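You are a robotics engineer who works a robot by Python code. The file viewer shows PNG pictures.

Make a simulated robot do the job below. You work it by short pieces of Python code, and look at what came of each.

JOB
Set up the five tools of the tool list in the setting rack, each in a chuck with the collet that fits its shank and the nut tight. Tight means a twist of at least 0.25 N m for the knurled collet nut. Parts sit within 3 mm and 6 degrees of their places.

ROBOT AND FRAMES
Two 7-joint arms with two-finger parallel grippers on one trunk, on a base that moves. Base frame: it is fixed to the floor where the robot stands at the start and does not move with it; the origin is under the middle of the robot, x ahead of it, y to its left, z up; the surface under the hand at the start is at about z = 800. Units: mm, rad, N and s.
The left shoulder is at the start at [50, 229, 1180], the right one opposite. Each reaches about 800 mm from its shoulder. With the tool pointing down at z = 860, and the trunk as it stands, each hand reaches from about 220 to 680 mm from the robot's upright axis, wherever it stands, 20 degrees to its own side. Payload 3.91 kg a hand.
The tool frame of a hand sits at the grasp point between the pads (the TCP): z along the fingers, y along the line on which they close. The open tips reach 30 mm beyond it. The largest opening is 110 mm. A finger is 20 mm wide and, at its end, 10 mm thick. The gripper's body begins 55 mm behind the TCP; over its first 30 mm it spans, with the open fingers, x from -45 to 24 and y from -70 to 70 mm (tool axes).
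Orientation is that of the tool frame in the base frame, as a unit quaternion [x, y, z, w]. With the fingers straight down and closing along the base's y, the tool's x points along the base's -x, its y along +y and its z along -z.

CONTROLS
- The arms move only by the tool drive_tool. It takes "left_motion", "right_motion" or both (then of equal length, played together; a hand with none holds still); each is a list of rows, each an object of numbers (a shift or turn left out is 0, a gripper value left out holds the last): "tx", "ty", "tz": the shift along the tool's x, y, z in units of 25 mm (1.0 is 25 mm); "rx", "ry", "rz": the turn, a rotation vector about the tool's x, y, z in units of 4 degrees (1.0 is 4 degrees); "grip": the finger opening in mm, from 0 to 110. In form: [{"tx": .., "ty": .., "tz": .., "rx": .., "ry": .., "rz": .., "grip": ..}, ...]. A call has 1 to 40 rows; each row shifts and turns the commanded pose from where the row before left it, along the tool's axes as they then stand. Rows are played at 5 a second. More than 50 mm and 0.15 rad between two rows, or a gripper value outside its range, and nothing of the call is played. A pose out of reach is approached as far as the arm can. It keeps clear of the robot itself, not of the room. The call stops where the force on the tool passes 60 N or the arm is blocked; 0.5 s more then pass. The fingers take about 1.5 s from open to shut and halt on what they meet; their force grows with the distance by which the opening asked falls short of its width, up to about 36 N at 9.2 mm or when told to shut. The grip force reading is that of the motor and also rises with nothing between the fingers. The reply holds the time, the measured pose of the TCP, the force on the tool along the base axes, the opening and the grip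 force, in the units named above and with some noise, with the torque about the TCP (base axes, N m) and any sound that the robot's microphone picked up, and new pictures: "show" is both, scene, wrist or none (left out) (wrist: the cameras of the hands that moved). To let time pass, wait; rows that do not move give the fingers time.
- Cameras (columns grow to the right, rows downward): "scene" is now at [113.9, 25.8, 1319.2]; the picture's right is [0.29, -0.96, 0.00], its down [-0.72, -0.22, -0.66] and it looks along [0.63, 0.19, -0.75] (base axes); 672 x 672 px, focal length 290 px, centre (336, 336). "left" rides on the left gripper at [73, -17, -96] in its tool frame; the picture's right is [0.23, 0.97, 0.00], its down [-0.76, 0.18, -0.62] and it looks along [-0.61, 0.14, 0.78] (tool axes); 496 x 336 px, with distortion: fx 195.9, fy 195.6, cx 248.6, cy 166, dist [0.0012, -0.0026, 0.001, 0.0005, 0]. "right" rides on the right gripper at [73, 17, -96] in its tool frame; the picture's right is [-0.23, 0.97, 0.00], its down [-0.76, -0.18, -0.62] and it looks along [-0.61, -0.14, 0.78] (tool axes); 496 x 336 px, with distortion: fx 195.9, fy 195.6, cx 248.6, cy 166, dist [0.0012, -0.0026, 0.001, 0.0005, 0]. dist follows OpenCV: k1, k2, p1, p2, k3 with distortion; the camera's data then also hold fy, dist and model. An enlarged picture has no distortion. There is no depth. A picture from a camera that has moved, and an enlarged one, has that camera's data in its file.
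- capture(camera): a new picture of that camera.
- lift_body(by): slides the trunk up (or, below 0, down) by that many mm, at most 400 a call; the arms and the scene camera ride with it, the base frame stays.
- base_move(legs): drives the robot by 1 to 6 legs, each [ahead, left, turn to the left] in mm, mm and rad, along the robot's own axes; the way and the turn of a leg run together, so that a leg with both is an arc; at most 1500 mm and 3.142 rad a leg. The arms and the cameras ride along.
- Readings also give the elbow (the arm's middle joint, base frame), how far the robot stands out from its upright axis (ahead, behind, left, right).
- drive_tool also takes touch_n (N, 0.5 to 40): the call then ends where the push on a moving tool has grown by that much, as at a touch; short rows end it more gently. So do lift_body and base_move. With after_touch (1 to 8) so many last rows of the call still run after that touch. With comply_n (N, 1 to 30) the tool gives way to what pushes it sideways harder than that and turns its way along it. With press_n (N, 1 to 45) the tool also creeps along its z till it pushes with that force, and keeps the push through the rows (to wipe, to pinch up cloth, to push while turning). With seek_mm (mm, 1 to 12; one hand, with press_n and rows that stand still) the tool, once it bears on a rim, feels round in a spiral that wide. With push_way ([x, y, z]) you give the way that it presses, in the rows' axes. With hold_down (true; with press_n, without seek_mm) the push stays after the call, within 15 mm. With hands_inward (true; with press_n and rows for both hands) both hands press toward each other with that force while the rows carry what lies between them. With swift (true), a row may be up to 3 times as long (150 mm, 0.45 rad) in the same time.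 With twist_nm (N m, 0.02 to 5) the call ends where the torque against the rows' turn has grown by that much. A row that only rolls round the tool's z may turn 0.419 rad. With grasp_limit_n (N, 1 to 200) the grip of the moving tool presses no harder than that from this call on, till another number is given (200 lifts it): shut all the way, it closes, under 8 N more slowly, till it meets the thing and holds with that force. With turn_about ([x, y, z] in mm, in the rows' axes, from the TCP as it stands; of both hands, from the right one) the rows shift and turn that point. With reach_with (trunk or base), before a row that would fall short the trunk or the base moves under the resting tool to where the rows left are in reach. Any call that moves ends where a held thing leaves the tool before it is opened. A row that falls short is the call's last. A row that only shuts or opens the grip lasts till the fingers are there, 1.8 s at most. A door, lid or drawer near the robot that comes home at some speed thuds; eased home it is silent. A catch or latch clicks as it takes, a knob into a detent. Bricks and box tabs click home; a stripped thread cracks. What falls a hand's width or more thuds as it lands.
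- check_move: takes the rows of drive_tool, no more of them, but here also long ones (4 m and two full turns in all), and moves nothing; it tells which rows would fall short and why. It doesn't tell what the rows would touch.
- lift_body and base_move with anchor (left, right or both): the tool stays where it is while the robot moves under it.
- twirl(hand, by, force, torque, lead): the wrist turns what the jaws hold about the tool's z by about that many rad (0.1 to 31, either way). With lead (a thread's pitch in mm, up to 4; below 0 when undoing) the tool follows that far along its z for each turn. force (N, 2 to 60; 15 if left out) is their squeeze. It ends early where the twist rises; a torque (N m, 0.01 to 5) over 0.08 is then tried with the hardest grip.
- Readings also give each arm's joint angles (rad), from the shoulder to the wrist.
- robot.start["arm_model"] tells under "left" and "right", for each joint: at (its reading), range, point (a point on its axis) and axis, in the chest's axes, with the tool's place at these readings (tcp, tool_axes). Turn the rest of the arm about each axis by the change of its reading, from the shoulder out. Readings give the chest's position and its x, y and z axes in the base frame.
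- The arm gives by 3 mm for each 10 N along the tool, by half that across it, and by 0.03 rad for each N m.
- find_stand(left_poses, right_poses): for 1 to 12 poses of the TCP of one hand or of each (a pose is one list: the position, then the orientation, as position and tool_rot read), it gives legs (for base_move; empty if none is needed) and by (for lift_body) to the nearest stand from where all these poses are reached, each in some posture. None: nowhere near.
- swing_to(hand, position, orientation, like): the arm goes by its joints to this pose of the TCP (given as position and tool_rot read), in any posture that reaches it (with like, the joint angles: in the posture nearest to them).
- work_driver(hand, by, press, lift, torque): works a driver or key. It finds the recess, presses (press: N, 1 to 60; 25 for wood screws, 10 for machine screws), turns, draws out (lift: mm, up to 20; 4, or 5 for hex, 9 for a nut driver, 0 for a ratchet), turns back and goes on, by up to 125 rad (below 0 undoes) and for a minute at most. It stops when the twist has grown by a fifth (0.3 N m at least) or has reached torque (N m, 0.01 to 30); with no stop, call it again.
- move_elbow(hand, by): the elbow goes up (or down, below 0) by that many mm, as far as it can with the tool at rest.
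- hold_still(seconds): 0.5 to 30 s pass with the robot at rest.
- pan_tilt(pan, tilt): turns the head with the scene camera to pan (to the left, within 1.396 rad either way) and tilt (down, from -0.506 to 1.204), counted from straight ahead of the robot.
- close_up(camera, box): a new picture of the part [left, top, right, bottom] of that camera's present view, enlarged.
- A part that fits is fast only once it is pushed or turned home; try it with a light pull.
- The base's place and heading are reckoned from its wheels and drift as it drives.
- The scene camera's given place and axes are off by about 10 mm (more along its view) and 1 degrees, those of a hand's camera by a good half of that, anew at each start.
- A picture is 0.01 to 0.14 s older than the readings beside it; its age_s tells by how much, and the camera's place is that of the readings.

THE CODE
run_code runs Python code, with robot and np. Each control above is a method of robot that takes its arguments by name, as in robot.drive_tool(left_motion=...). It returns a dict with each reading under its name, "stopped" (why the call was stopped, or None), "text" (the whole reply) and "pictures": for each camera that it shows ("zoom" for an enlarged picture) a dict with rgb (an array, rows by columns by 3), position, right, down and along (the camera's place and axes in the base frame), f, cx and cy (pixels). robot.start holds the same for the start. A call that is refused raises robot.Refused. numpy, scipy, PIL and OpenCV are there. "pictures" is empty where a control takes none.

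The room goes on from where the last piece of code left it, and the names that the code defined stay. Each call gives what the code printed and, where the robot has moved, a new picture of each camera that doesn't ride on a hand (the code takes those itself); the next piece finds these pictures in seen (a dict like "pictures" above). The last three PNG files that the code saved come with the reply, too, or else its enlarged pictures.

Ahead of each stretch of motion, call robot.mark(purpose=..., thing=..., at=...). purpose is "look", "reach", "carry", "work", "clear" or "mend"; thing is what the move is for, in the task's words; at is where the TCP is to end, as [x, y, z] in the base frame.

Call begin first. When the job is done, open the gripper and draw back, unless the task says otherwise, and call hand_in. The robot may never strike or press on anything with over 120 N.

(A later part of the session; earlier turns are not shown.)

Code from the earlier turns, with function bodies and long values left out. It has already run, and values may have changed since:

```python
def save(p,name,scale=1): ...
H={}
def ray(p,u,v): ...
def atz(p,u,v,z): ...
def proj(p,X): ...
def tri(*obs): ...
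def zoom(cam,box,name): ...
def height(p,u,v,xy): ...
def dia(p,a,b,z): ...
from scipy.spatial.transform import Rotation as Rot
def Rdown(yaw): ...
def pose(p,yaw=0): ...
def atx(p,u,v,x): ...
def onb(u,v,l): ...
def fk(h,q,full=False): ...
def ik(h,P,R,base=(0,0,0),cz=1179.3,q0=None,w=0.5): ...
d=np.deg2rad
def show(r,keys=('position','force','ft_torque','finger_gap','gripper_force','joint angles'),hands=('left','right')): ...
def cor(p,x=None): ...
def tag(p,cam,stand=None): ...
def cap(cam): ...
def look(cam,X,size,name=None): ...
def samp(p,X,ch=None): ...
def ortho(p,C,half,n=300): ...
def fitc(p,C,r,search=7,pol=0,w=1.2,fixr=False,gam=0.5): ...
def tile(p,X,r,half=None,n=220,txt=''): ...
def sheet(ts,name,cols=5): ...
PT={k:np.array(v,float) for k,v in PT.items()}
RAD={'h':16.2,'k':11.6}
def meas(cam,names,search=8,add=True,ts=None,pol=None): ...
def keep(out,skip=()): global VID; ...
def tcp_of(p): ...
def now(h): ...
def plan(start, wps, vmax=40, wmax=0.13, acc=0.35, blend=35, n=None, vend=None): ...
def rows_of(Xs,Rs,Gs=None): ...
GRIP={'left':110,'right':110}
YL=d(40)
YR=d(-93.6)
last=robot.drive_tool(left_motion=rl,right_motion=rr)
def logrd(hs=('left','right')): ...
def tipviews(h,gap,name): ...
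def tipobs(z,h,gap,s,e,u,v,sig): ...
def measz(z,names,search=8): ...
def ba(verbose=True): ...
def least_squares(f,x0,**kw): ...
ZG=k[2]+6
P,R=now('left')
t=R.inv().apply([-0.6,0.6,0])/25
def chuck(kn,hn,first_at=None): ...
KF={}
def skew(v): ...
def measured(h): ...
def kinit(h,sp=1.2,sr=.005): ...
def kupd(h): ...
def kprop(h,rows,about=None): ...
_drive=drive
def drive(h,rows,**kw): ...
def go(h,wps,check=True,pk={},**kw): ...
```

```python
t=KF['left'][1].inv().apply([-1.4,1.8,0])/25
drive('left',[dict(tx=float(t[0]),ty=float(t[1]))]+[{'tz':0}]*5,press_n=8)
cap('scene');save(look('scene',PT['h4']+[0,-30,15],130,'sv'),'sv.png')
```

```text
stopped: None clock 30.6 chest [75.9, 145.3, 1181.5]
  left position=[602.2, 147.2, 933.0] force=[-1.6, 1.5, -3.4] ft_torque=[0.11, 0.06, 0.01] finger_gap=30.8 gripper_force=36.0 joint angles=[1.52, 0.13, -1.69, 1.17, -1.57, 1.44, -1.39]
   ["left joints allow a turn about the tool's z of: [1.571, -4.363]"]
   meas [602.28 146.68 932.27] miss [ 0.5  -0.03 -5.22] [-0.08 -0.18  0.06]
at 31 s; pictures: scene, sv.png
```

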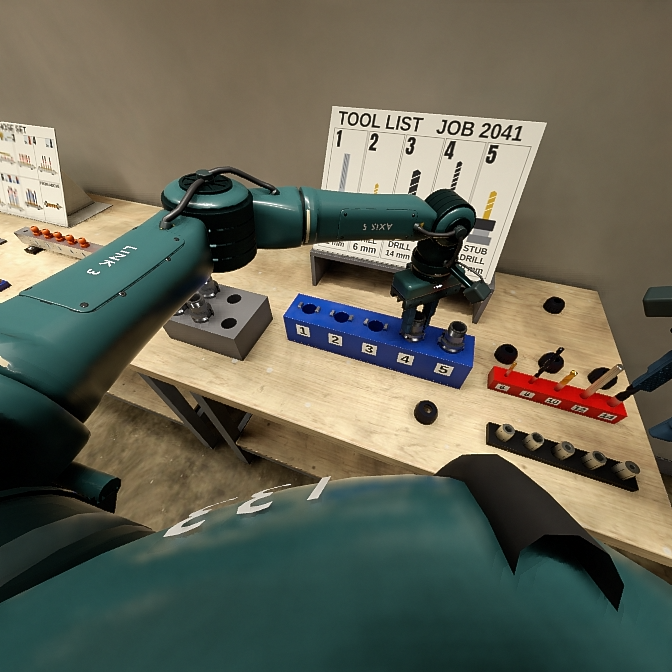

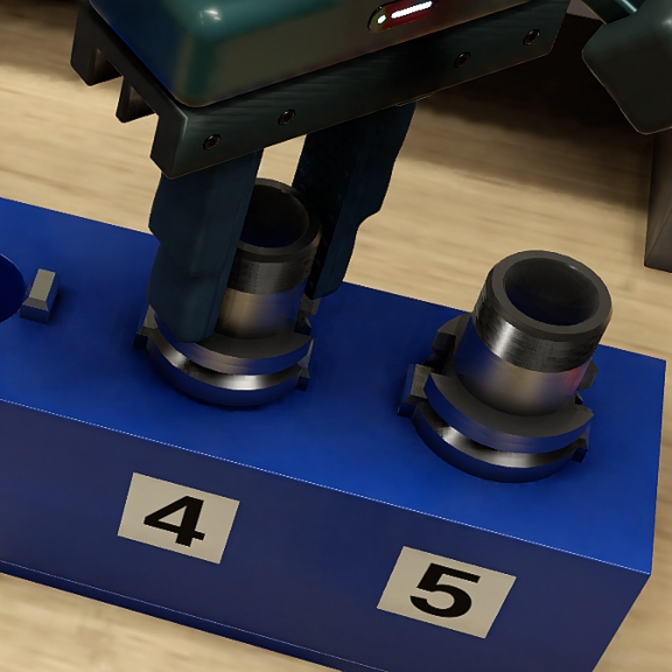

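```python
def chuck(kn,hn):
    k=PT[kn];hh=PT[hn]
    P=KF['left'][0].copy()
    robot.mark(purpose='clear',thing='chuck',at=[P[0],P[1],985])
    drive('left',[dict(grip=48)])
    robot.mark(purpose='reach',thing='chuck',at=[k[0],k[1],ZG])
    go('left',[((P[0],P[1],1000),Rdown(YL),None),((k[0],k[1],1000),None,None),((k[0],k[1],ZG),None,None)],pk=dict(blend=[28,28]))
    P,R=now('left');o=meas('left',[kn],search=4);e=R.inv().apply(o[kn][0]-P);print('in tool',e)
    assert np.abs(e[:2]).max()<3 and o[kn][2]<.2
    drive('left',[dict(grip=0)])
    assert 29<last['left_finger_gap']<33
    P,R=now('left');o=meas('left',[kn],search=3);off=P-o[kn][0];print('offset',off)
    P=KF['left'][0].copy();zs=931.2+(P[2]-k[2])
    t=np.array([hh[0]+off[0]*.7-.4,hh[1]+off[1]*.7+.6,zs])
    robot.mark(purpose='carry',thing='chuck',at=list(t))
    go('left',[((P[0],P[1],ZG+115),Rdown(YL),None),(t+[0,0,110],None,None),(t+[0,0,7],None,None)],pk=dict(blend=[30,22],acc=.25))
    assert last['stopped'] is None
    drive('left',[{'tz':0}]*6,press_n=8)
    print('seat wanted',zs)
    cap('scene');save(look('scene',hh+[0,-30,15],130,'sv'),'sv.png')
chuck('k3','h3')
```

```text
stopped: None clock 31.2 chest [76.8, 146.5, 1181.3]
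  left position=[602.7, 146.9, 932.8] force=[0.2, 0.3, 0.2] ft_torque=[0.01, -0.01, -0.03] finger_gap=48.1 gripper_force=0.0 joint angles=[1.52, 0.13, -1.69, 1.17, -1.57, 1.44, -1.39]
   ["left joints allow a turn about the tool's z of: [1.571, -4.363]"]
stopped: None clock 34.9 chest [75.9, 146.2, 1184.0]
  left position=[535.4, 586.6, 932.8] force=[-0.2, -0.9, -0.6] ft_torque=[-0.02, 0.01, -0.01] finger_gap=48.1 gripper_force=0.0 joint angles=[1.48, 1.24, -1.65, 1.55, -1.6, 1.4, -2.12]
   ["left joints allow a turn about the tool's z of: [0.873, -5.061]"]
   meas [535.5  585.3  931.81] miss [ 1.   -1.27 -0.7 ] [-0.03 -0.3  -0.16]
left k3 [535.44 585.71 926.49] d [ 0.94 -0.85] r 11.97 e 0.07
in tool [-0.95  1.43  4.33]
stopped: None clock 35.7 chest [75.8, 146.3, 1184.0]
  left position=[535.1, 587.0, 932.9] force=[-0.9, 0.3, -0.2] ft_torque=[-0.05, 0.02, -0.02] finger_gap=31.2 gripper_force=35.7 joint angles=[1.48, 1.24, -1.65, 1.56, -1.6, 1.4, -2.12]
   ["left joints allow a turn about the tool's z of: [0.873, -5.061]"]
left k3 [536.3  585.2  926.49] d [ 1.8  -1.37] r 11.95 e 0.08
offset [-1.02 -0.8   4.39]
stopped: None clock 39.8 chest [77.1, 145.9, 1185.7]
  left position=[606.5, 222.2, 943.3] force=[-0.8, -1.5, -5.2] ft_torque=[-0.08, 0.0, 0.0] finger_gap=31.2 gripper_force=35.9 joint angles=[1.52, 0.35, -1.66, 1.33, -1.59, 1.45, -1.46]
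   ["left joints allow a turn about the tool's z of: [1.396, -4.363]"]
   meas [606.31 222.25 943.22] miss [ 0.2   0.6  -0.37] [-0.01 -0.35 -0.19]
stopped: None clock 41.1 chest [75.7, 145.9, 1186.1]
  left position=[607.5, 221.8, 937.7] force=[-0.3, -2.5, 2.4] ft_torque=[0.01, 0.08, 0.05] finger_gap=31.2 gripper_force=35.7 joint angles=[1.51, 0.34, -1.67, 1.33, -1.6, 1.44, -1.46]
   ["left joints allow a turn about the tool's z of: [1.396, -4.363]"]
   meas [607.6  221.37 936.05] miss [ 1.41 -0.57 -7.5 ] [ 0.03 -0.35 -0.2 ]
seat wanted 936.5983930343764
at 41 s; pictures: scene, sv.png
```

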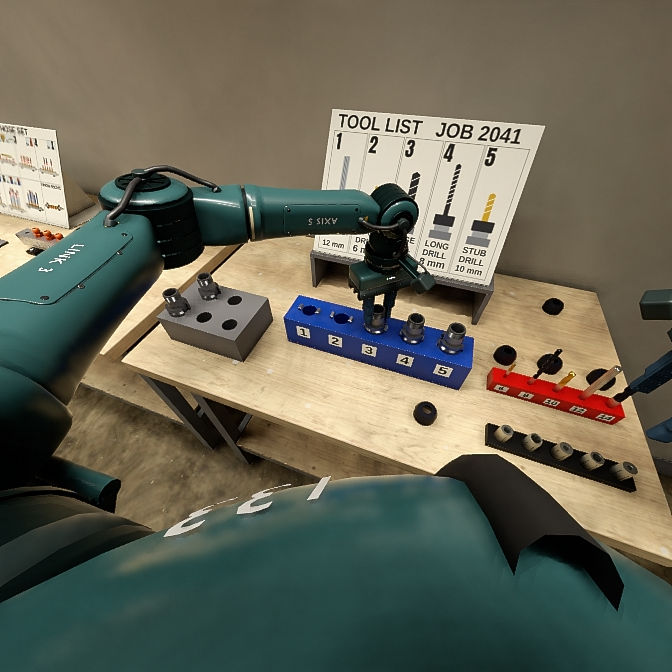

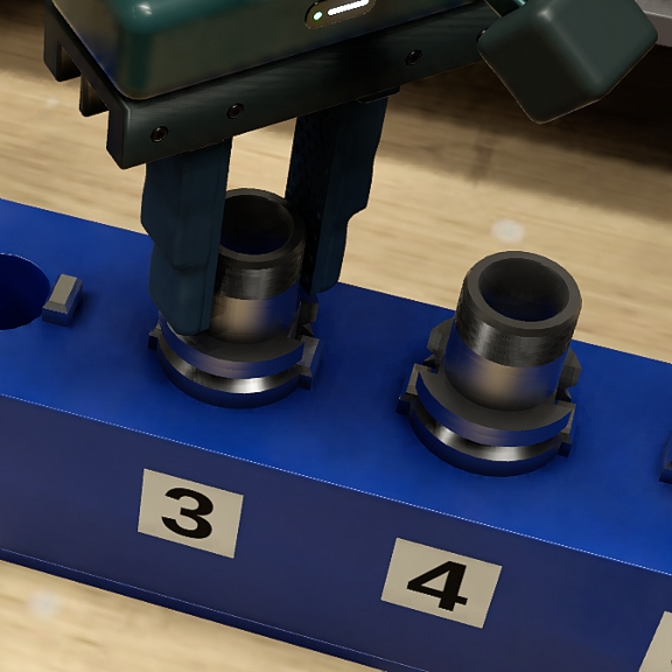

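```python
chuck('k4','h2')
```

```text
stopped: None clock 42.5 chest [76.1, 146.2, 1186.0]
  left position=[608.0, 221.8, 938.0] force=[-0.2, 0.8, -0.3] ft_torque=[0.03, -0.02, -0.03] finger_gap=47.8 gripper_force=0.1 joint angles=[1.51, 0.34, -1.67, 1.32, -1.6, 1.44, -1.46]
   ["left joints allow a turn about the tool's z of: [1.396, -4.363]"]
stopped: None clock 46.2 chest [76.7, 146.0, 1188.0]
  left position=[606.6, 616.7, 929.8] force=[-0.7, 0.0, 0.4] ft_torque=[-0.03, 0.01, 0.03] finger_gap=47.8 gripper_force=0.1 joint angles=[1.45, 1.01, -1.62, 1.1, -1.56, 1.41, -2.35]
   ["left joints allow a turn about the tool's z of: [0.524, -5.236]"]
   meas [607.06 615.73 929.09] miss [ 0.8   0.66 -3.42] [-0.04 -0.19 -0.24]
left k4 [608.94 614.46 926.52] d [ 2.68 -0.61] r 12.06 e 0.06
in tool [-0.88 -1.14  1.87]
stopped: None clock 46.9 chest [76.7, 145.9, 1188.0]
  left position=[606.8, 616.5, 929.8] force=[1.0, -1.1, 0.6] ft_torque=[0.02, -0.01, 0.04] finger_gap=31.1 gripper_force=36.0 joint angles=[1.45, 1.01, -1.62, 1.1, -1.56, 1.41, -2.35]
   ["left joints allow a turn about the tool's z of: [0.524, -5.236]"]
left k4 [608.53 615.19 926.52] d [2.27 0.12] r 12.03 e 0.06
offset [-0.75 -0.61  1.9 ]
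stopped: None clock 50.8 chest [77.6, 145.9, 1179.7]
  left position=[611.9, 299.2, 940.3] force=[0.2, -0.3, -4.3] ft_torque=[-0.03, -0.01, 0.03] finger_gap=31.1 gripper_force=36.5 joint angles=[1.49, 0.53, -1.61, 1.4, -1.63, 1.48, -1.57]
   ["left joints allow a turn about the tool's z of: [1.396, -4.538]"]
   meas [611.85 297.56 938.85] miss [ 0.99  0.94 -2.58] [-0.09 -0.22 -0.27]
stopped: None clock 52.1 chest [75.4, 145.2, 1181.3]
  left position=[612.2, 296.7, 934.2] force=[-1.0, -0.8, 3.2] ft_torque=[0.12, 0.16, -0.01] finger_gap=31.1 gripper_force=36.4 joint angles=[1.48, 0.53, -1.62, 1.4, -1.63, 1.47, -1.57]
   ["left joints allow a turn about the tool's z of: [1.396, -4.538]"]
   meas [611.55 296.82 932.9 ] miss [ 0.2  -0.29 -7.94] [ 0.05 -0.19 -0.08]
seat wanted 934.4275679976859
at 52 s; pictures: scene, sv.png
```

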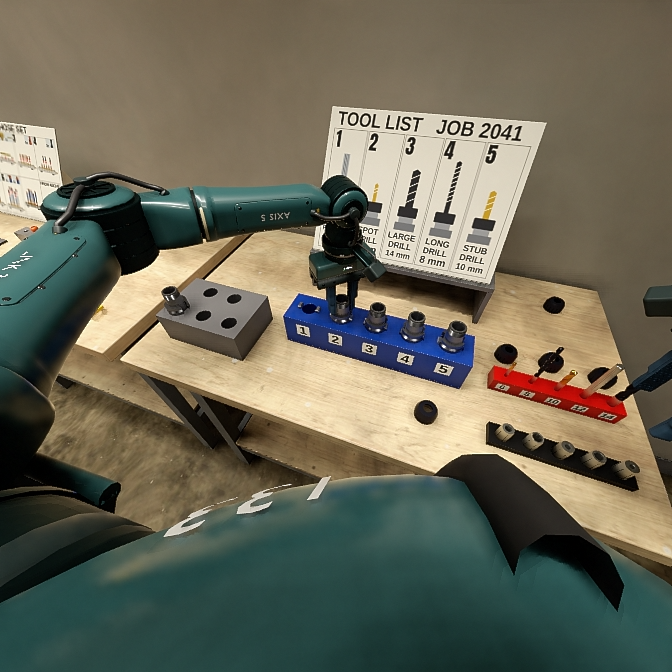

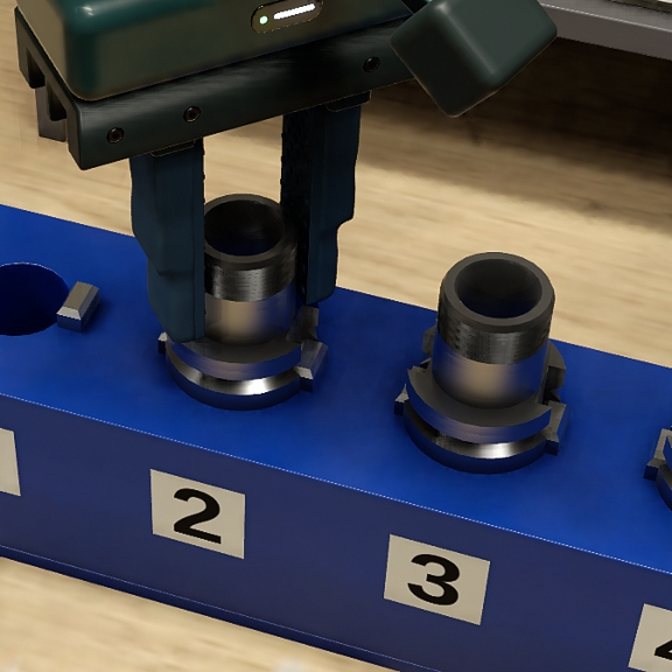

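```python
def afterpress(h,F):
    z=KF[h][1].apply([0,0,1]);KF[h][0]=KF[h][0]+z*0.3*F;KF[h][2][:3,:3]+=4*np.outer(z,z)
afterpress('left',8)
chuck('k5','h1')
```

```text
stopped: None clock 53.5 chest [75.9, 145.5, 1181.3]
  left position=[612.6, 296.8, 934.6] force=[0.0, 1.1, 0.1] ft_torque=[0.0, -0.02, 0.01] finger_gap=48.0 gripper_force=0.1 joint angles=[1.48, 0.53, -1.61, 1.4, -1.63, 1.47, -1.57]
   ["left joints allow a turn about the tool's z of: [1.396, -4.538]"]
stopped: None clock 56.9 chest [76.5, 145.2, 1183.3]
  left position=[537.3, 654.2, 930.7] force=[-0.1, 0.0, -0.4] ft_torque=[-0.02, 0.01, 0.0] finger_gap=48.0 gripper_force=0.1 joint angles=[1.4, 1.26, -1.56, 1.35, -1.59, 1.42, -2.35]
   ["left joints allow a turn about the tool's z of: [0.524, -5.236]"]
   meas [537.43 653.74 929.55] miss [-1.07  2.41 -2.96] [ 0.04 -0.15 -0.08]
left k5 [538.72 651.43 926.48] d [0.21 0.09] r 11.84 e 0.06
in tool [ 0.31 -2.16  1.92]
stopped: None clock 57.7 chest [76.5, 145.1, 1183.3]
  left position=[538.0, 653.0, 931.2] force=[0.8, -1.3, 0.5] ft_torque=[0.01, -0.03, 0.0] finger_gap=30.8 gripper_force=35.9 joint angles=[1.41, 1.26, -1.56, 1.36, -1.59, 1.42, -2.34]
   ["left joints allow a turn about the tool's z of: [0.524, -5.236]"]
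left k5 [540.46 651.89 926.48] d [1.96 0.55] r 12.05 e 0.09
offset [-0.9  -0.85  4.05]
stopped: None clock 61.3 chest [76.5, 145.7, 1187.0]
  left position=[616.7, 369.8, 940.9] force=[0.4, 0.5, -3.7] ft_torque=[0.08, -0.01, 0.01] finger_gap=30.8 gripper_force=35.6 joint angles=[1.46, 0.68, -1.57, 1.41, -1.65, 1.49, -1.72]
   ["left joints allow a turn about the tool's z of: [1.222, -4.712]"]
   meas [616.29 369.77 940.66] miss [ 0.98 -1.49 -0.93] [ 0.19 -0.22 -0.09]
stopped: None clock 62.6 chest [76.0, 145.5, 1187.1]
  left position=[616.2, 370.9, 935.9] force=[2.1, 1.1, 4.7] ft_torque=[0.04, 0.1, -0.03] finger_gap=30.8 gripper_force=35.9 joint angles=[1.45, 0.68, -1.57, 1.4, -1.66, 1.48, -1.72]
   ["left joints allow a turn about the tool's z of: [1.222, -4.712]"]
   meas [615.81 370.76 934.91] miss [ 0.05  0.19 -6.41] [ 0.13 -0.15 -0.05]
seat wanted 934.5880994104085
at 63 s; pictures: scene, sv.png
```

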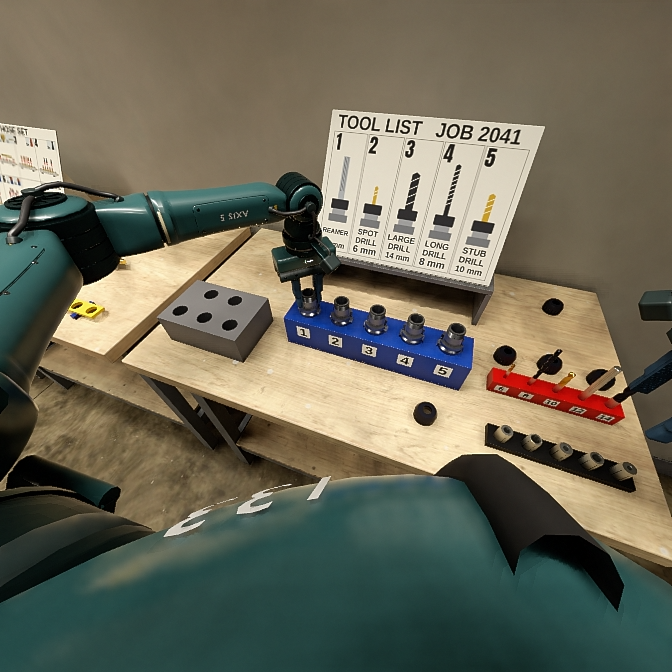

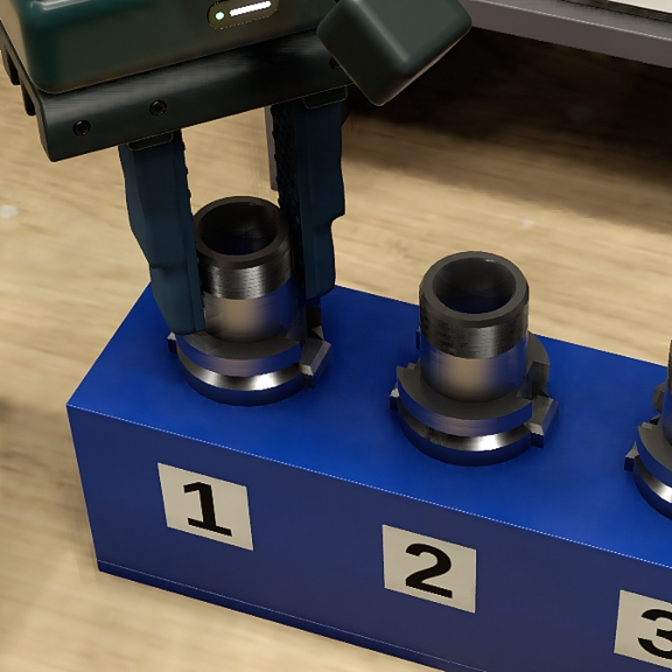

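```python
cap('scene');cap('right');ts=[]
PT['n1']=np.array([669.4,-65.2,826.]);
for nm,uv in (('n2',(551,355)),('n3',(603,371)),('n4',(553,303))): PT[nm]=atz(H['scene'],*uv,826);print(nm,PT[nm])
RAD['n']=16.9
o=meas('scene',['n0','n1','n2','n3','n4'],ts=ts,search=12)
for n_ in o: PT[n_]=o[n_][0]
o2=meas('right',['n2','n3'],ts=ts,search=6)
for i in range(1,6): PT['K%d'%i]=PT['h%d'%i]+[0,0,52.4]
RAD['K']=11.85
o3=meas('scene',['K2','K3','K4','K5'],ts=ts,search=4)
sheet(ts,'s.png',6)
def Rt(al,th): return Rot.from_euler('z',al)*Rot.from_euler('y',-th)*Rdown(0)
for hd in (30,40):
    B=(76,146,d(hd));print('heading',hd)
    for nm,P,R in [('h1',(616,371,950),Rdown(YR)),('h1 hi',(616,371,1090),Rdown(YR)),('c4',(460,-221,858),Rdown(YR)),('c0',(471,-41,858),Rdown(YR)),('t14',(582,-228,920),Rdown(YR)),('n3',PT['n3']+[0,0,8],Rdown(YR)),('n1',PT['n1']+[0,0,8],Rdown(YR)),('n0',PT['n0']+[0,0,8],Rdown(YR))]+[('n4 %d'%th,PT['n4']+[0,0,-14]-Rt(d(-16),d(th)).apply([0,0,22]),Rt(d(-16),d(th))) for th in (25,35,45)]+[('tilt h%d %d'%(i,al),PT['h%d'%i]+[0,0,45]-Rt(d(al),d(50)).apply([0,0,20]),Rt(d(al),d(50))) for i in (1,4) for al in (30,-35)]:
        q,e=ik('right',P,R,B);print('  ',nm,q,round(e,1))
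```

```text
n2 [ 685.16 -151.49  826.  ]
n3 [ 670.03 -246.2   826.  ]
n4 [ 867.83 -186.15  826.  ]
scene n0 [479.1  92.2 826. ] d [-0.9  2.2] r 16.97 e 0.03
scene n1 [669.66 -64.08 826.  ] d [0.26 1.12] r 16.97 e 0.03
scene n2 [ 671.7  -154.24  826.  ] d [-13.46  -2.74] r 16.98 e 0.06
scene n3 [ 658.83 -248.23  826.  ] d [-11.2   -2.03] r 16.99 e 0.08
scene n4 [ 871.4  -194.07  826.  ] d [ 3.58 -7.92] r 16.95 e 0.05
right n2 [ 670.47 -153.24  826.  ] d [-1.22  1.  ] r 16.90 e 0.05
right n3 [ 657.34 -246.67  826.  ] d [-1.49  1.56] r 16.92 e 0.04
scene K2 [611.64 296.83 931.11] d [-0.15  0.38] r 11.99 e 0.06
scene K3 [607.38 221.97 931.13] d [0.15 0.35] r 12.00 e 0.07
scene K4 [603.01 146.38 931.15] d [ 0.33 -0.36] r 12.02 e 0.06
scene K5 [598.58  71.5  931.12] d [ 0.47 -0.35] r 11.95 e 0.10
heading 30
   h1 [ 1.55  0.21 -1.69  1.01 -1.52  1.46 -0.19] 0.0
   h1 hi [ 1.8   0.19 -1.66  0.95 -1.36  1.67 -0.22] 0.0
   c4 [ 1.56  2.22 -2.05  2.15 -1.85  1.17 -1.  ] 0.0
   c0 [ 1.41  1.65 -1.98  2.35 -1.98  1.17 -0.2 ] 0.0
   t14 [ 1.6   1.92 -1.81  1.81 -1.63  1.37 -1.09] 0.0
   n3 [ 1.39  1.59 -1.93  1.34 -1.43  1.05 -1.27] 0.0
   n1 [ 1.35  1.32 -1.81  1.55 -1.62  1.12 -0.74] 0.0
   n0 [ 1.14  1.13 -1.67  2.19 -2.02  1.29  0.15] 0.0
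   n4 25 [ 1.2   1.02 -1.66  0.58 -1.52  0.78 -2.7 ] 0.0
   n4 35 [ 1.23  1.13 -1.81  0.86 -1.81  0.57 -2.3 ] 0.0
   n4 45 [ 1.16  1.19 -1.78  1.01 -2.33  0.49 -1.81] 0.0
   tilt h1 30 [ 1.45  0.47 -1.81  1.77 -2.65  1.22 -1.51] 0.0
   tilt h1 -35 [ 1.54 -0.16 -2.02  0.92 -2.01  1.74 -0.9 ] 0.0
   tilt h4 30 [ 0.37  1.13 -0.71  2.33 -2.81  1.18 -2.04] 5.4
   tilt h4 -35 [ 1.52  0.61 -1.92  1.95 -2.26  1.96 -0.65] 0.0
heading 40
   h1 [ 1.55  0.52 -1.67  1.28 -1.56  1.46 -0.05] 0.0
   h1 hi [ 1.82  0.5  -1.66  1.23 -1.37  1.67 -0.08] 0.0
   c4 [ 1.53  2.52 -2.05  2.15 -1.83  1.13 -1.13] 0.0
   c0 [ 1.58  2.01 -2.18  2.43 -2.05  1.19 -0.3 ] 0.0
   t14 [ 1.63  2.22 -1.81  1.84 -1.66  1.4  -1.18] 0.0
   n3 [ 1.49  1.86 -2.05  1.39 -1.43  1.03 -1.33] 0.0
   n1 [ 1.41  1.6  -1.92  1.66 -1.61  1.06 -0.75] 0.0
   n0 [ 1.2   1.38 -1.82  2.31 -2.07  1.19  0.24] 0.0
   n4 25 [ 1.16  1.33 -1.77  0.79 -1.42  0.68 -2.64] 0.0
   n4 35 [ 1.22  1.41 -1.92  1.   -1.79  0.48 -2.22] 0.0
   n4 45 [ 1.14  1.44 -1.89  1.13 -2.41  0.42 -1.6 ] 0.0
   tilt h1 30 [ 1.44  0.71 -1.81  1.93 -2.69  1.3  -1.44] 0.0
   tilt h1 -35 [ 1.56  0.13 -1.98  1.2  -2.02  1.83 -0.75] 0.0
   tilt h4 30 [-1.1   1.6   0.63  2.45 -2.81  1.04 -1.63] 19.6
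   tilt h4 -35 [ 1.59  0.83 -2.03  2.1  -2.21  1.96 -0.52] 0.0
at 63 s; pictures: s.png
```

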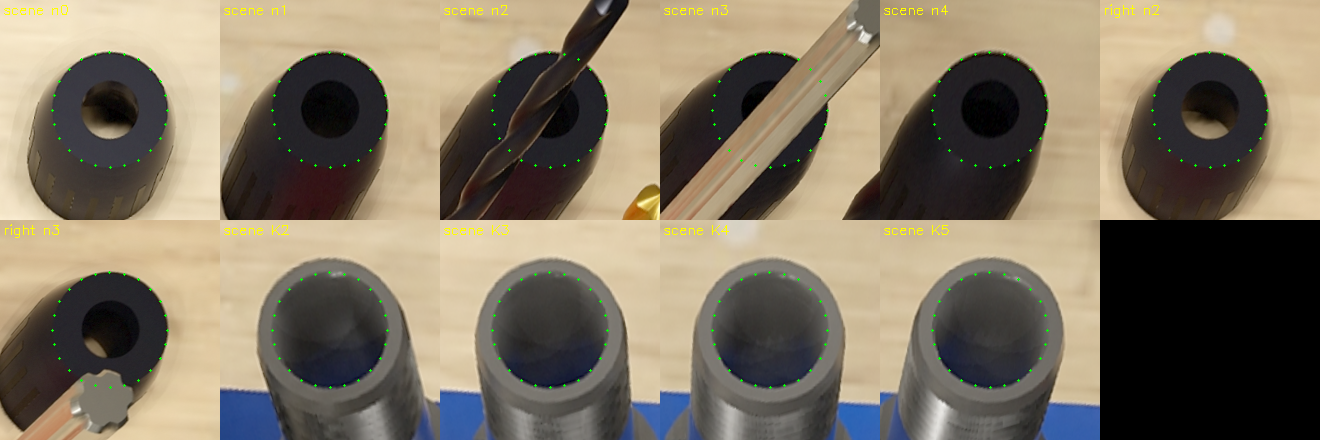

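```python
keep({**o,**o3});keep(o2)
afterpress('left',10);P=KF['left'][0].copy()
robot.mark(purpose='clear',thing='chuck',at=[570,410,1070])
drive('left',[dict(grip=50)])
go('left',[((P[0],P[1],1000),None,None),((570,410,1070),None,None)],pk=dict(blend=25))
ts=[];cap('left');cap('scene');cap('right')
o=meas('left',['K1','K2','K3'],ts=ts,search=4);o2=meas('scene',['K1','K2','K3','K4','K5','c0','c2','c4','n0'],ts=ts,search=4)
sheet(ts,'s.png',6)
```

```text
stopped: None clock 64.0 chest [76.2, 145.5, 1187.0]
  left position=[616.6, 370.9, 936.2] force=[-0.5, 0.4, -0.6] ft_torque=[-0.02, -0.03, 0.0] finger_gap=50.1 gripper_force=0.0 joint angles=[1.45, 0.68, -1.57, 1.4, -1.66, 1.48, -1.72]
   ["left joints allow a turn about the tool's z of: [1.222, -4.712]"]
stopped: None clock 65.8 chest [76.1, 145.5, 1187.0]
  left position=[569.5, 410.9, 1069.7] force=[0.6, 0.0, 0.5] ft_torque=[-0.02, -0.02, 0.01] finger_gap=50.1 gripper_force=0.0 joint angles=[1.66, 0.87, -1.46, 1.62, -1.51, 1.74, -1.69]
   ["left joints allow a turn about the tool's z of: [1.222, -4.712]"]
   meas [ 569.88  410.64 1069.86] miss [-0.12  0.64 -0.14] [ 0.06 -0.07 -0.12]
left K1 [617.61 371.28 931.1 ] d [1.27 0.03] r 12.05 e 0.07
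left K2 [612.89 296.98 931.11] d [1.1  0.53] r 12.14 e 0.03
scene K1 [616.33 370.83 931.1 ] d [-0.01 -0.41] r 11.89 e 0.09
scene K2 [611.84 296.88 931.11] d [0.06 0.44] r 11.99 e 0.06
scene K3 [607.57 221.96 931.13] d [0.34 0.35] r 12.01 e 0.07
scene K4 [603.22 146.35 931.15] d [ 0.55 -0.39] r 12.03 e 0.06
scene K5 [598.77  71.4  931.12] d [ 0.66 -0.46] r 12.00 e 0.08
scene c0 [471.05 -40.72 840.12] d [ 0.25 -0.05] r 9.77 e 0.04
scene c2 [ 465.88 -131.27  840.13] d [ 0.24 -0.05] r 9.78 e 0.03
scene c4 [ 459.98 -220.68  840.13] d [ 0.21 -0.08] r 9.76 e 0.03
scene n0 [479.24  92.16 826.  ] d [ 0.14 -0.03] r 16.97 e 0.03
at 66 s; pictures: scene, s.png
```

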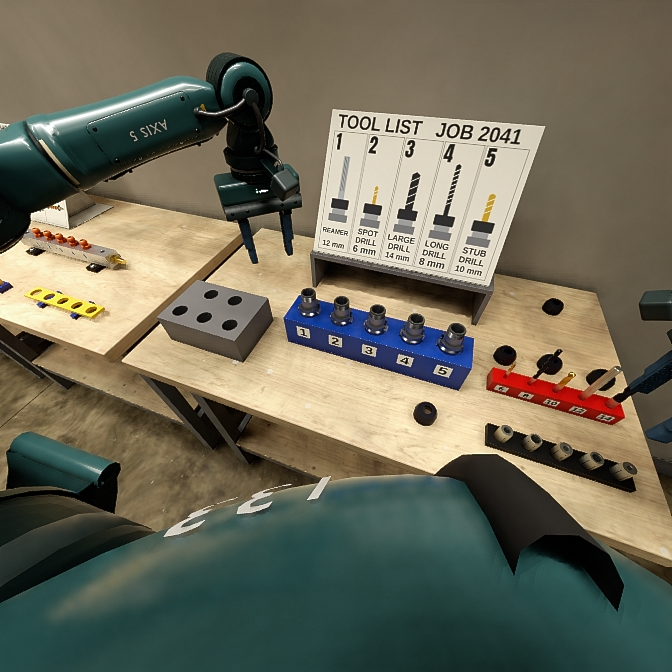

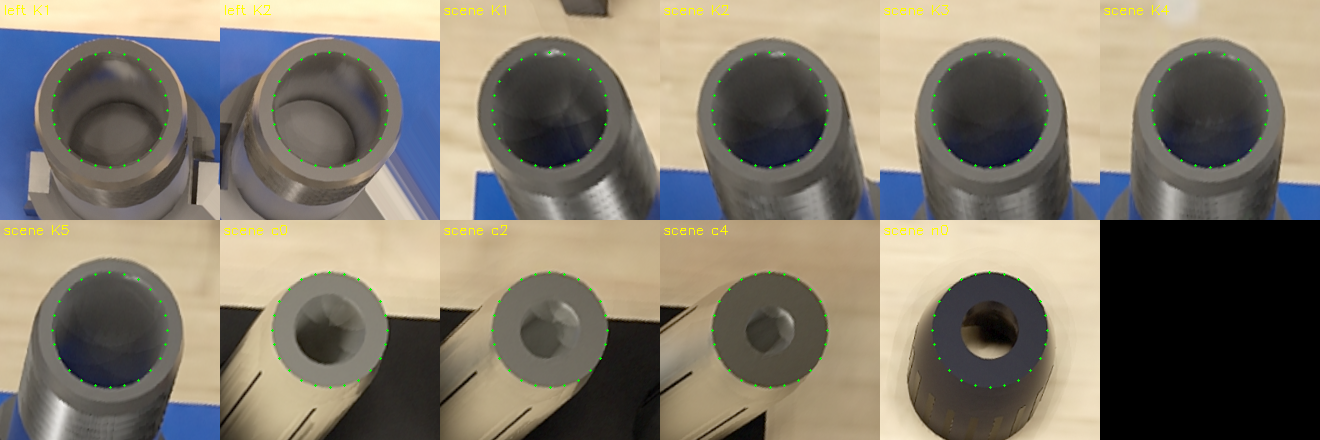

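```python
keep(o);keep(o2)
robot.mark(purpose='reach',thing='collet',at=[466,-150,1010])
last=robot.base_move(legs=[[0,0,d(30)]],anchor='right');print(last['text']);STAND=2
last=robot.pan_tilt(pan=-0.70,tilt=0.80);show(last)
ts=[];cap('scene');cap('right')
o=meas('scene',['K1','K2','K3','K4','K5','c0','c1','c2','c3','c4','n0','n1'],ts=ts,search=10)
o2=meas('right',['c1','c2','c3','c4','n2','n3'],ts=ts,search=10)
sheet(ts,'s.png',6)
```

```text
clock: 70.5
left_position: [366.5, 624.9, 1070.6]
left_tool_rot: [-0.577, 0.816, 0.001, 0.001]
left_force: [-1.2, -0.4, -0.4]
left_ft_torque: [0.01, -0.02, 0.03]
left_finger_gap: 50.1
left_gripper_force: 0.0
left_joint angles: [1.653, 0.873, -1.457, 1.618, -1.511, 1.744, -1.689]
left_elbow: [73.7, 673.4, 1207.0]
right_position: [467.2, -143.8, 1008.2]
right_tool_rot: [0.725, 0.689, 0.001, 0.0]
right_force: [-0.2, -0.3, -0.4]
right_ft_torque: [0.02, 0.01, -0.01]
right_finger_gap: 60.1
right_gripper_force: 0.0
right_joint angles: [1.707, 2.166, -1.602, 2.393, -1.564, 1.677, -0.761]
right_elbow: [237.2, -336.1, 1161.9]
trunk travel left (down, up): [-407.0, 96.0]
robot x, y, heading: [76.2, 144.4, 0.53]
stands out: [547.0, 295.0, 519.0, 554.0]
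chest position: [75.6, 145.5, 1188.0]
chest axes: [[0.8622, 0.5066, 0.0], [-0.5066, 0.8622, -0.0001], [-0.0001, 0.0001, 1.0]]
head pan, tilt: [0.295, 0.845]
stopped: None clock 72.2 chest [75.6, 145.5, 1188.0]
  left position=[366.7, 624.7, 1070.6] force=[0.3, -0.7, 0.1] ft_torque=[-0.01, 0.03, 0.01] finger_gap=50.1 gripper_force=0.0 joint angles=[1.65, 0.87, -1.46, 1.62, -1.51, 1.74, -1.69]
  right position=[467.4, -143.7, 1008.2] force=[0.0, -0.4, -0.2] ft_torque=[0.03, 0.02, 0.02] finger_gap=60.1 gripper_force=0.0 joint angles=[1.71, 2.16, -1.6, 2.39, -1.56, 1.68, -0.76]
scene K1 [614.1  372.88 931.1 ] d [-2.25  1.63] r 11.90 e 0.08
scene K2 [609.83 299.08 931.11] d [-1.95  2.64] r 11.97 e 0.06
scene K3 [605.96 224.22 931.13] d [-1.27  2.61] r 11.98 e 0.06
scene K4 [601.94 148.69 931.15] d [-0.74  1.95] r 11.99 e 0.06
scene K5 [597.84  73.74 931.12] d [-0.27  1.88] r 11.97 e 0.06
scene c0 [470.75 -38.89 840.12] d [-0.05  1.78] r 9.78 e 0.04
scene c1 [468.17 -83.86 840.13] d [0.14 1.75] r 9.78 e 0.04
scene c2 [ 465.98 -129.42  840.13] d [0.33 1.8 ] r 9.76 e 0.06
scene c3 [ 463.14 -173.7   840.13] d [0.62 1.92] r 9.67 e 0.08
scene c4 [ 454.5  -217.64  840.13] d [-5.27  2.96] r 9.21 e 0.36
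scene n0 [478.37  93.95 826.  ] d [-0.73  1.76] r 16.95 e 0.03
scene n1 [669.35 -61.34 826.  ] d [-0.3   2.73] r 16.93 e 0.05
right c1 [468.99 -85.48 840.13] d [0.96 0.13] r 9.93 e 0.03
right c2 [ 466.71 -131.06  840.13] d [1.07 0.15] r 9.90 e 0.03
right c3 [ 463.77 -175.43  840.13] d [1.25 0.19] r 9.87 e 0.03
right c4 [ 461.15 -220.22  840.13] d [1.37 0.39] r 9.78 e 0.05
right n2 [ 672.64 -153.02  826.  ] d [0.94 1.22] r 16.94 e 0.04
right n3 [ 659.87 -246.7   826.  ] d [1.04 1.53] r 16.93 e 0.05
at 72 s; pictures: scene, s.png
```

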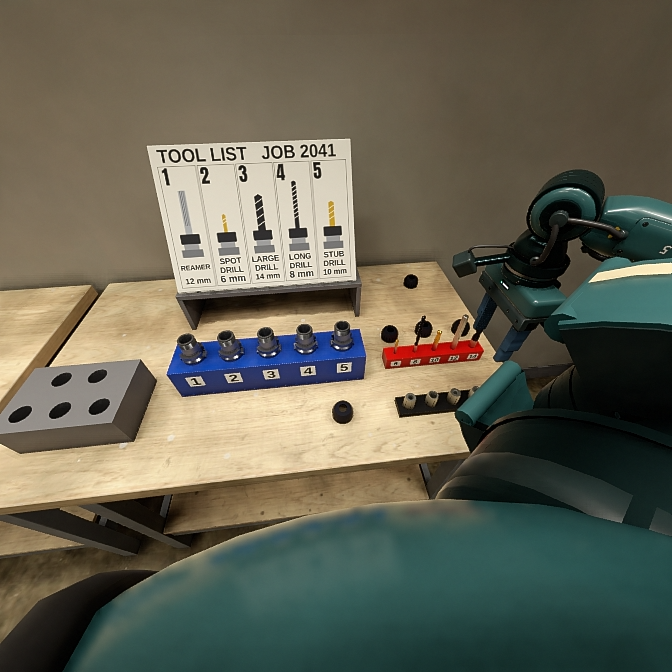

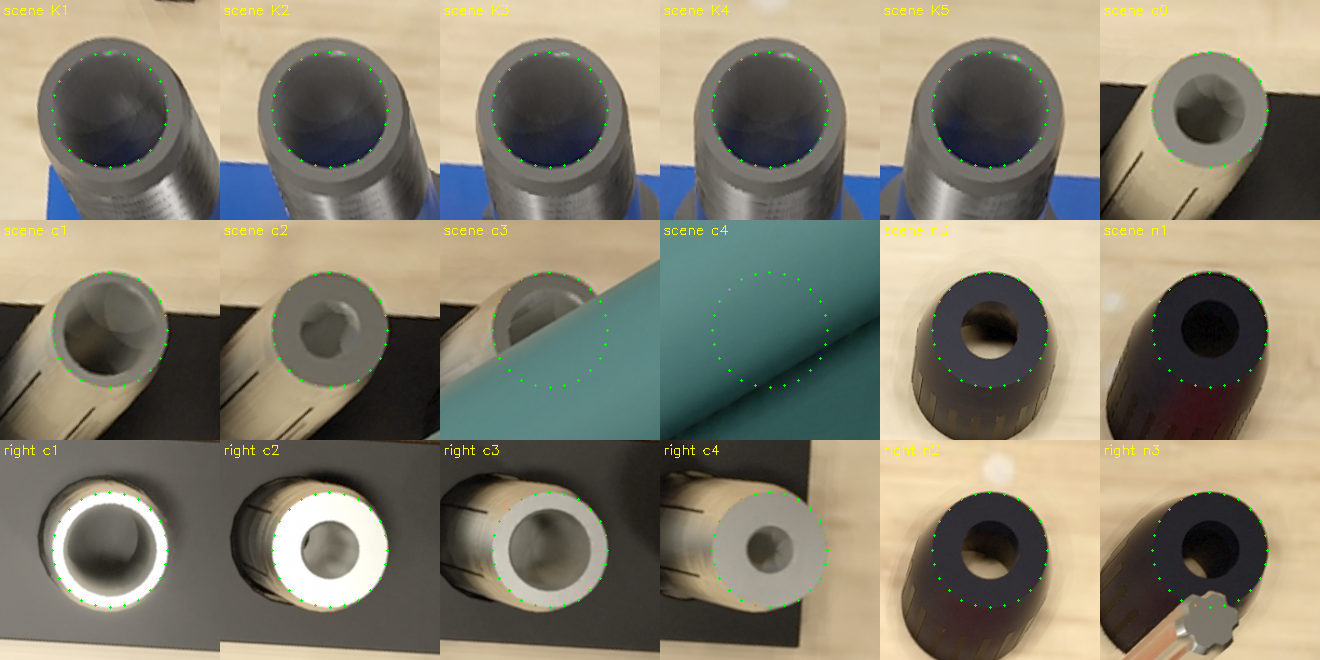

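```python
keep(o,skip=('c3','c4'));keep(o2);REF=2;STO={}
import inspect
ba()
```

```text
left [ 1.82 -1.02  2.82 -0.32  0.73  0.04] +- [0.22 0.41 0.73 0.13 0.1  0.09]
right [-2.13  0.65 -4.82  0.12  0.94  0.14] +- [0.31 0.47 0.78 0.21 0.15 0.1 ]
scene [-9.27  1.06  1.27 -0.52 -0.13  0.55] +- [0.67 0.92 0.65 0.13 0.1  0.08]
K1 [616.74 373.05 929.52] +- [0.85 0.61 1.07]
K2 [612.3  298.61 929.55] +- [0.81 0.53 1.07]
K3 [608.16 223.43 929.57] +- [0.79 0.49 1.07]
K4 [604.01 147.68 929.56] +- [0.77 0.47 1.07]
K5 [599.76  72.38 929.53] +- [0.77 0.49 1.07]
c0 [471.4  -40.07 839.11] +- [0.43 0.44 0.98]
c1 [468.75 -85.08 839.12] +- [0.42 0.46 0.97]
c2 [ 466.47 -130.73  839.11] +- [0.42 0.47 0.98]
c3 [ 463.47 -175.2   839.11] +- [0.44 0.51 0.98]
c4 [ 460.84 -220.17  839.12] +- [0.46 0.55 0.98]
h1 [615.93 372.89 877.85] +- [0.68 0.53 0.93]
h2 [611.56 297.95 877.85] +- [0.63 0.49 0.93]
h3 [607.2  222.99 877.88] +- [0.58 0.47 0.93]
h4 [602.84 148.01 877.88] +- [0.54 0.46 0.93]
h5 [598.47  73.02 877.85] +- [0.51 0.45 0.93]
k1 [529.38 523.17 926.08] +- [0.79 0.64 0.95]
k2 [601.21 552.08 926.05] +- [0.85 0.68 0.96]
k3 [533.14 588.14 926.06] +- [0.86 0.72 0.96]
k4 [604.91 616.96 926.09] +- [0.92 0.76 0.96]
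k5 [536.95 653.06 926.06] +- [0.93 0.8  0.96]
n0 [479.17  93.06 825.05] +- [0.49 0.45 0.96]
n1 [670.35 -62.73 825.04] +- [0.61 0.53 0.97]
n2 [ 672.66 -152.88  825.04] +- [0.62 0.57 0.97]
n3 [ 659.81 -246.76  825.06] +- [0.64 0.68 0.97]
n4 [ 872.3  -191.88  825.05] +- [0.96 0.8  0.97]
stands {0: array([-0.81,  0.99,  0.14]), 1: array([-0.24,  1.35,  0.4 ])} tip [ 9.39  0.65 29.72]
rms 0.058778647051874286 worst [('k4', 4, 0.16), ('K2', 16, 0.14), ('K1', 16, 0.12), ('k4', 5, 0.11)] tip res [0.29 0.14 0.29 0.14 0.09 0.28 1.17 0.17 1.56 0.21 0.43 0.7  0.22 0.89
 0.41]
views [[-0.11  0.07  0.06  0.01  0.    0.01]
 [ 0.28 -0.36  0.31 -0.06 -0.05 -0.01]
 [-0.17 -0.01 -0.21 -0.    0.02  0.  ]
 [-0.19  0.11  0.12  0.01  0.02  0.01]
 [ 0.16 -0.46  0.05 -0.04 -0.04 -0.06]
 [-0.16  0.45 -0.12  0.04  0.04  0.02]]
at 72 s; pictures: none, as the robot has not moved
```

```python
kinit('right',1.5,.005)
c=PT['c2'];ZC=c[2]+18
robot.mark(purpose='reach',thing='collet',at=[c[0],c[1],ZC])
go('right',[((c[0],c[1],905),Rdown(YR),38),((c[0],c[1],ZC),None,38)],pk=dict(blend=20,vmax=35,acc=.3))
ts=[];P,R=now('right');o=meas('right',['c2','c1','c3','c4','c0'],ts=ts,search=4);print('in tool',R.inv().apply(o['c2'][0]-P))
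sheet(ts,'s.png');save(H['right'],'right.png',2);cap('scene');save(look('scene',PT['c1']+[0,0,-10],90,'sv'),'sv.png')
```

```text
stopped: None clock 74.2 chest [77.4, 145.5, 1173.9]
  right position=[466.6, -130.2, 858.2] force=[-0.1, 0.0, 0.5] ft_torque=[0.01, -0.02, 0.01] finger_gap=38.0 gripper_force=0.1 joint angles=[1.55, 2.02, -2.07, 2.31, -1.93, 1.19, -0.62]
   ["right joints allow a turn about the tool's z of: [4.014, -2.443]"]
   meas [ 466.53 -131.7   857.14] miss [ 0.06 -0.97  0.02] [ 0.03  0.1  -0.1 ]
right c2 [ 465.02 -131.06  839.11] d [-1.45 -0.33] r 9.72 e 0.03
right c1 [467.25 -85.99 839.12] d [-1.5  -0.91] r 9.78 e 0.04
right c3 [ 462.09 -174.86  839.11] d [-1.39  0.34] r 9.62 e 0.04
right c4 [ 464.95 -224.43  839.12] d [ 4.11 -4.25] r 9.56 e 0.42
in tool [ 2.05 -1.54 16.96]
at 74 s; pictures: scene, s.png, right.png, sv.png
```

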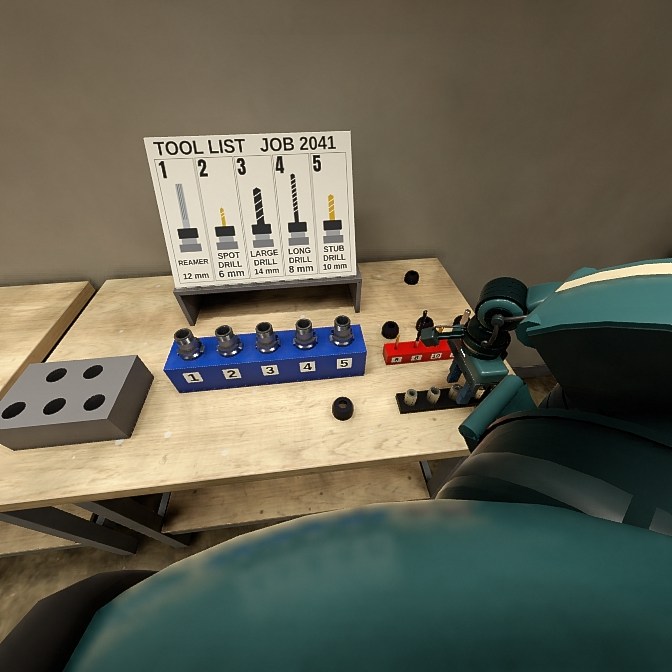

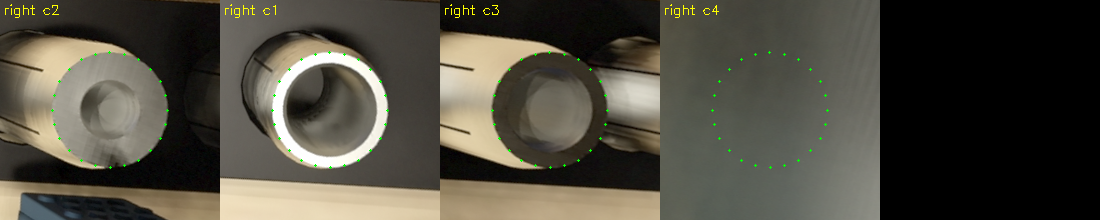

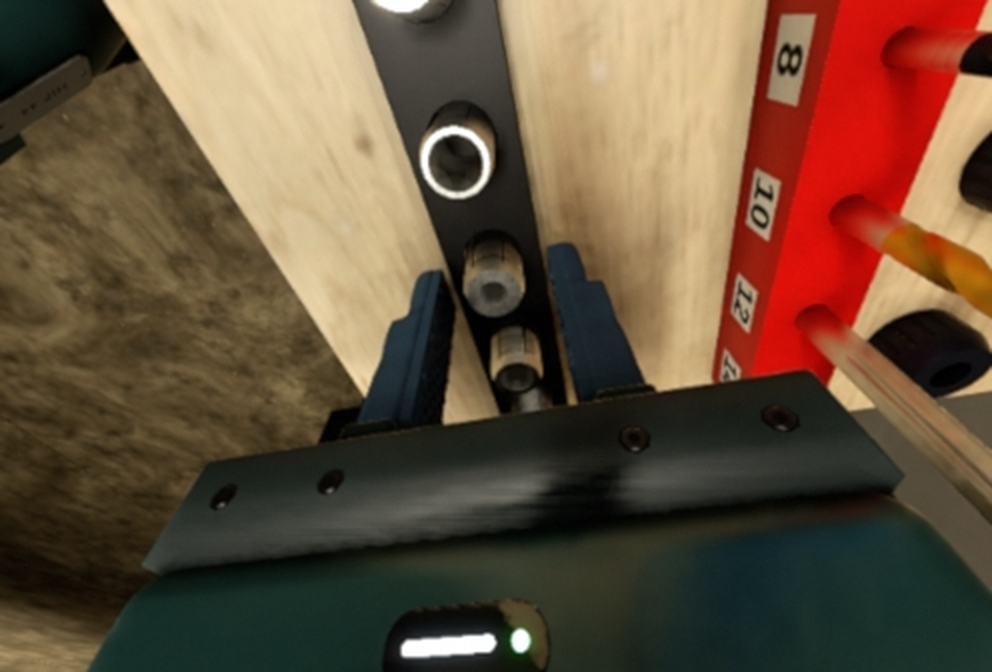

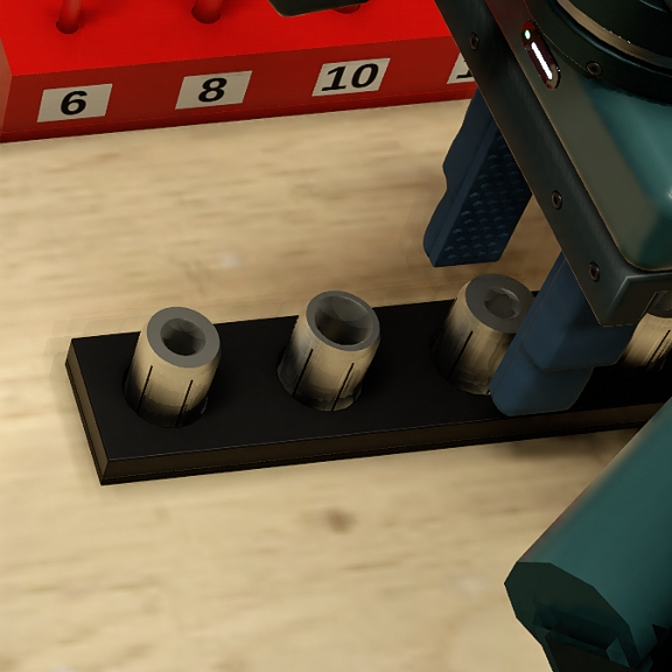

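```python
keep(o,skip=('c4',))
RT={'c':9.76,'K':12.0,'n':16.95}
def intool(h,fit,rt=None,w=0.7):
    X,rr,e,z=fit;P,R=tcp_of(z);s=1 if rt is None else 1+w*(rt/rr-1)
    return R.inv().apply(z['position']+(X-z['position'])*s-P)
e=intool('right',o['c2'],9.76);print(e)
drive('right',[dict(tx=e[0]/25,ty=e[1]/25,grip=30),dict(grip=0)])
def held(h,zt,r,search=4,ts=None,rt=None):
    P,R=now(h);X=P+R.apply([0,0,zt]);z=look(h,X,2*r+2*search+16);f=(*fitc(z,X,r,search),z)
    if ts is not None: ts.append(tile(z,f[0],f[1],txt='held'))
    e=intool(h,f,rt or r);print('held',e,'r %.2f e %.2f'%f[1:3]);return e
ts=[];e=held('right',17.5,9.76,ts=ts)
P=KF['right'][0].copy();K=PT['K4']
# collet is about 38 long: hover with its foot 12 mm over the chuck
t=np.array([K[0],K[1],K[2]+18+38+12])
robot.mark(purpose='carry',thing='collet',at=[K[0],K[1],K[2]+32])
go('right',[((P[0],P[1],P[2]+50),Rdown(YR),None),((500,20,1012),None,None),(t+[0,0,15],None,None),(t,None,None)],pk=dict(blend=[25,80,15]))
e=held('right',17.5,9.76,ts=ts);o=meas('right',['K4','K5','K3'],ts=ts,search=5)
print('K4 in tool',intool('right',o['K4'],12.0))
sheet(ts,'s.png');save(look('right',t-[0,0,45],80,'lv'),'lv.png',2);cap('scene');save(look('scene',t-[0,0,45],100,'sv'),'sv.png')
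```

```text
[ 1.83 -1.6  17.32]
stopped: None clock 74.8 chest [77.4, 145.5, 1173.9]
  right position=[466.4, -127.9, 859.2] force=[-0.2, -1.8, -0.1] ft_torque=[0.0, -0.02, 0.01] finger_gap=21.2 gripper_force=36.0 joint angles=[1.55, 2.01, -2.07, 2.32, -1.94, 1.19, -0.6]
   ["right joints allow a turn about the tool's z of: [4.014, -2.443]"]
   meas [ 465.96 -128.25  858.64] miss [0.95 1.27 1.52] [ 0.04  0.06 -0.05]
held [-0.01 -0.02 16.91] r 9.83 e 0.06
stopped: None clock 77.8 chest [77.0, 145.9, 1182.2]
  right position=[602.8, 148.0, 998.8] force=[0.4, -0.8, -1.5] ft_torque=[0.0, 0.02, 0.0] finger_gap=20.9 gripper_force=36.3 joint angles=[1.67, 0.98, -1.67, 1.82, -1.52, 1.53, -0.13]
   ["right joints allow a turn about the tool's z of: [3.142, -2.793]"]
   meas [602.89 148.02 998.37] miss [-1.12  0.34  0.81] [ 0.12  0.1  -0.14]
held [-0.42 -0.06 17.58] r 9.75 e 0.06
right K4 [602.88 147.24 929.56] d [-1.12 -0.44] r 12.19 e 0.16
right K5 [596.51  70.1  929.53] d [-3.26 -2.28] r 11.96 e 0.25
right K3 [607.28 223.78 929.57] d [-0.88  0.35] r 12.15 e 0.04
K4 in tool [-0.13  0.27 66.5 ]
at 78 s; pictures: scene, s.png, lv.png, sv.png
```

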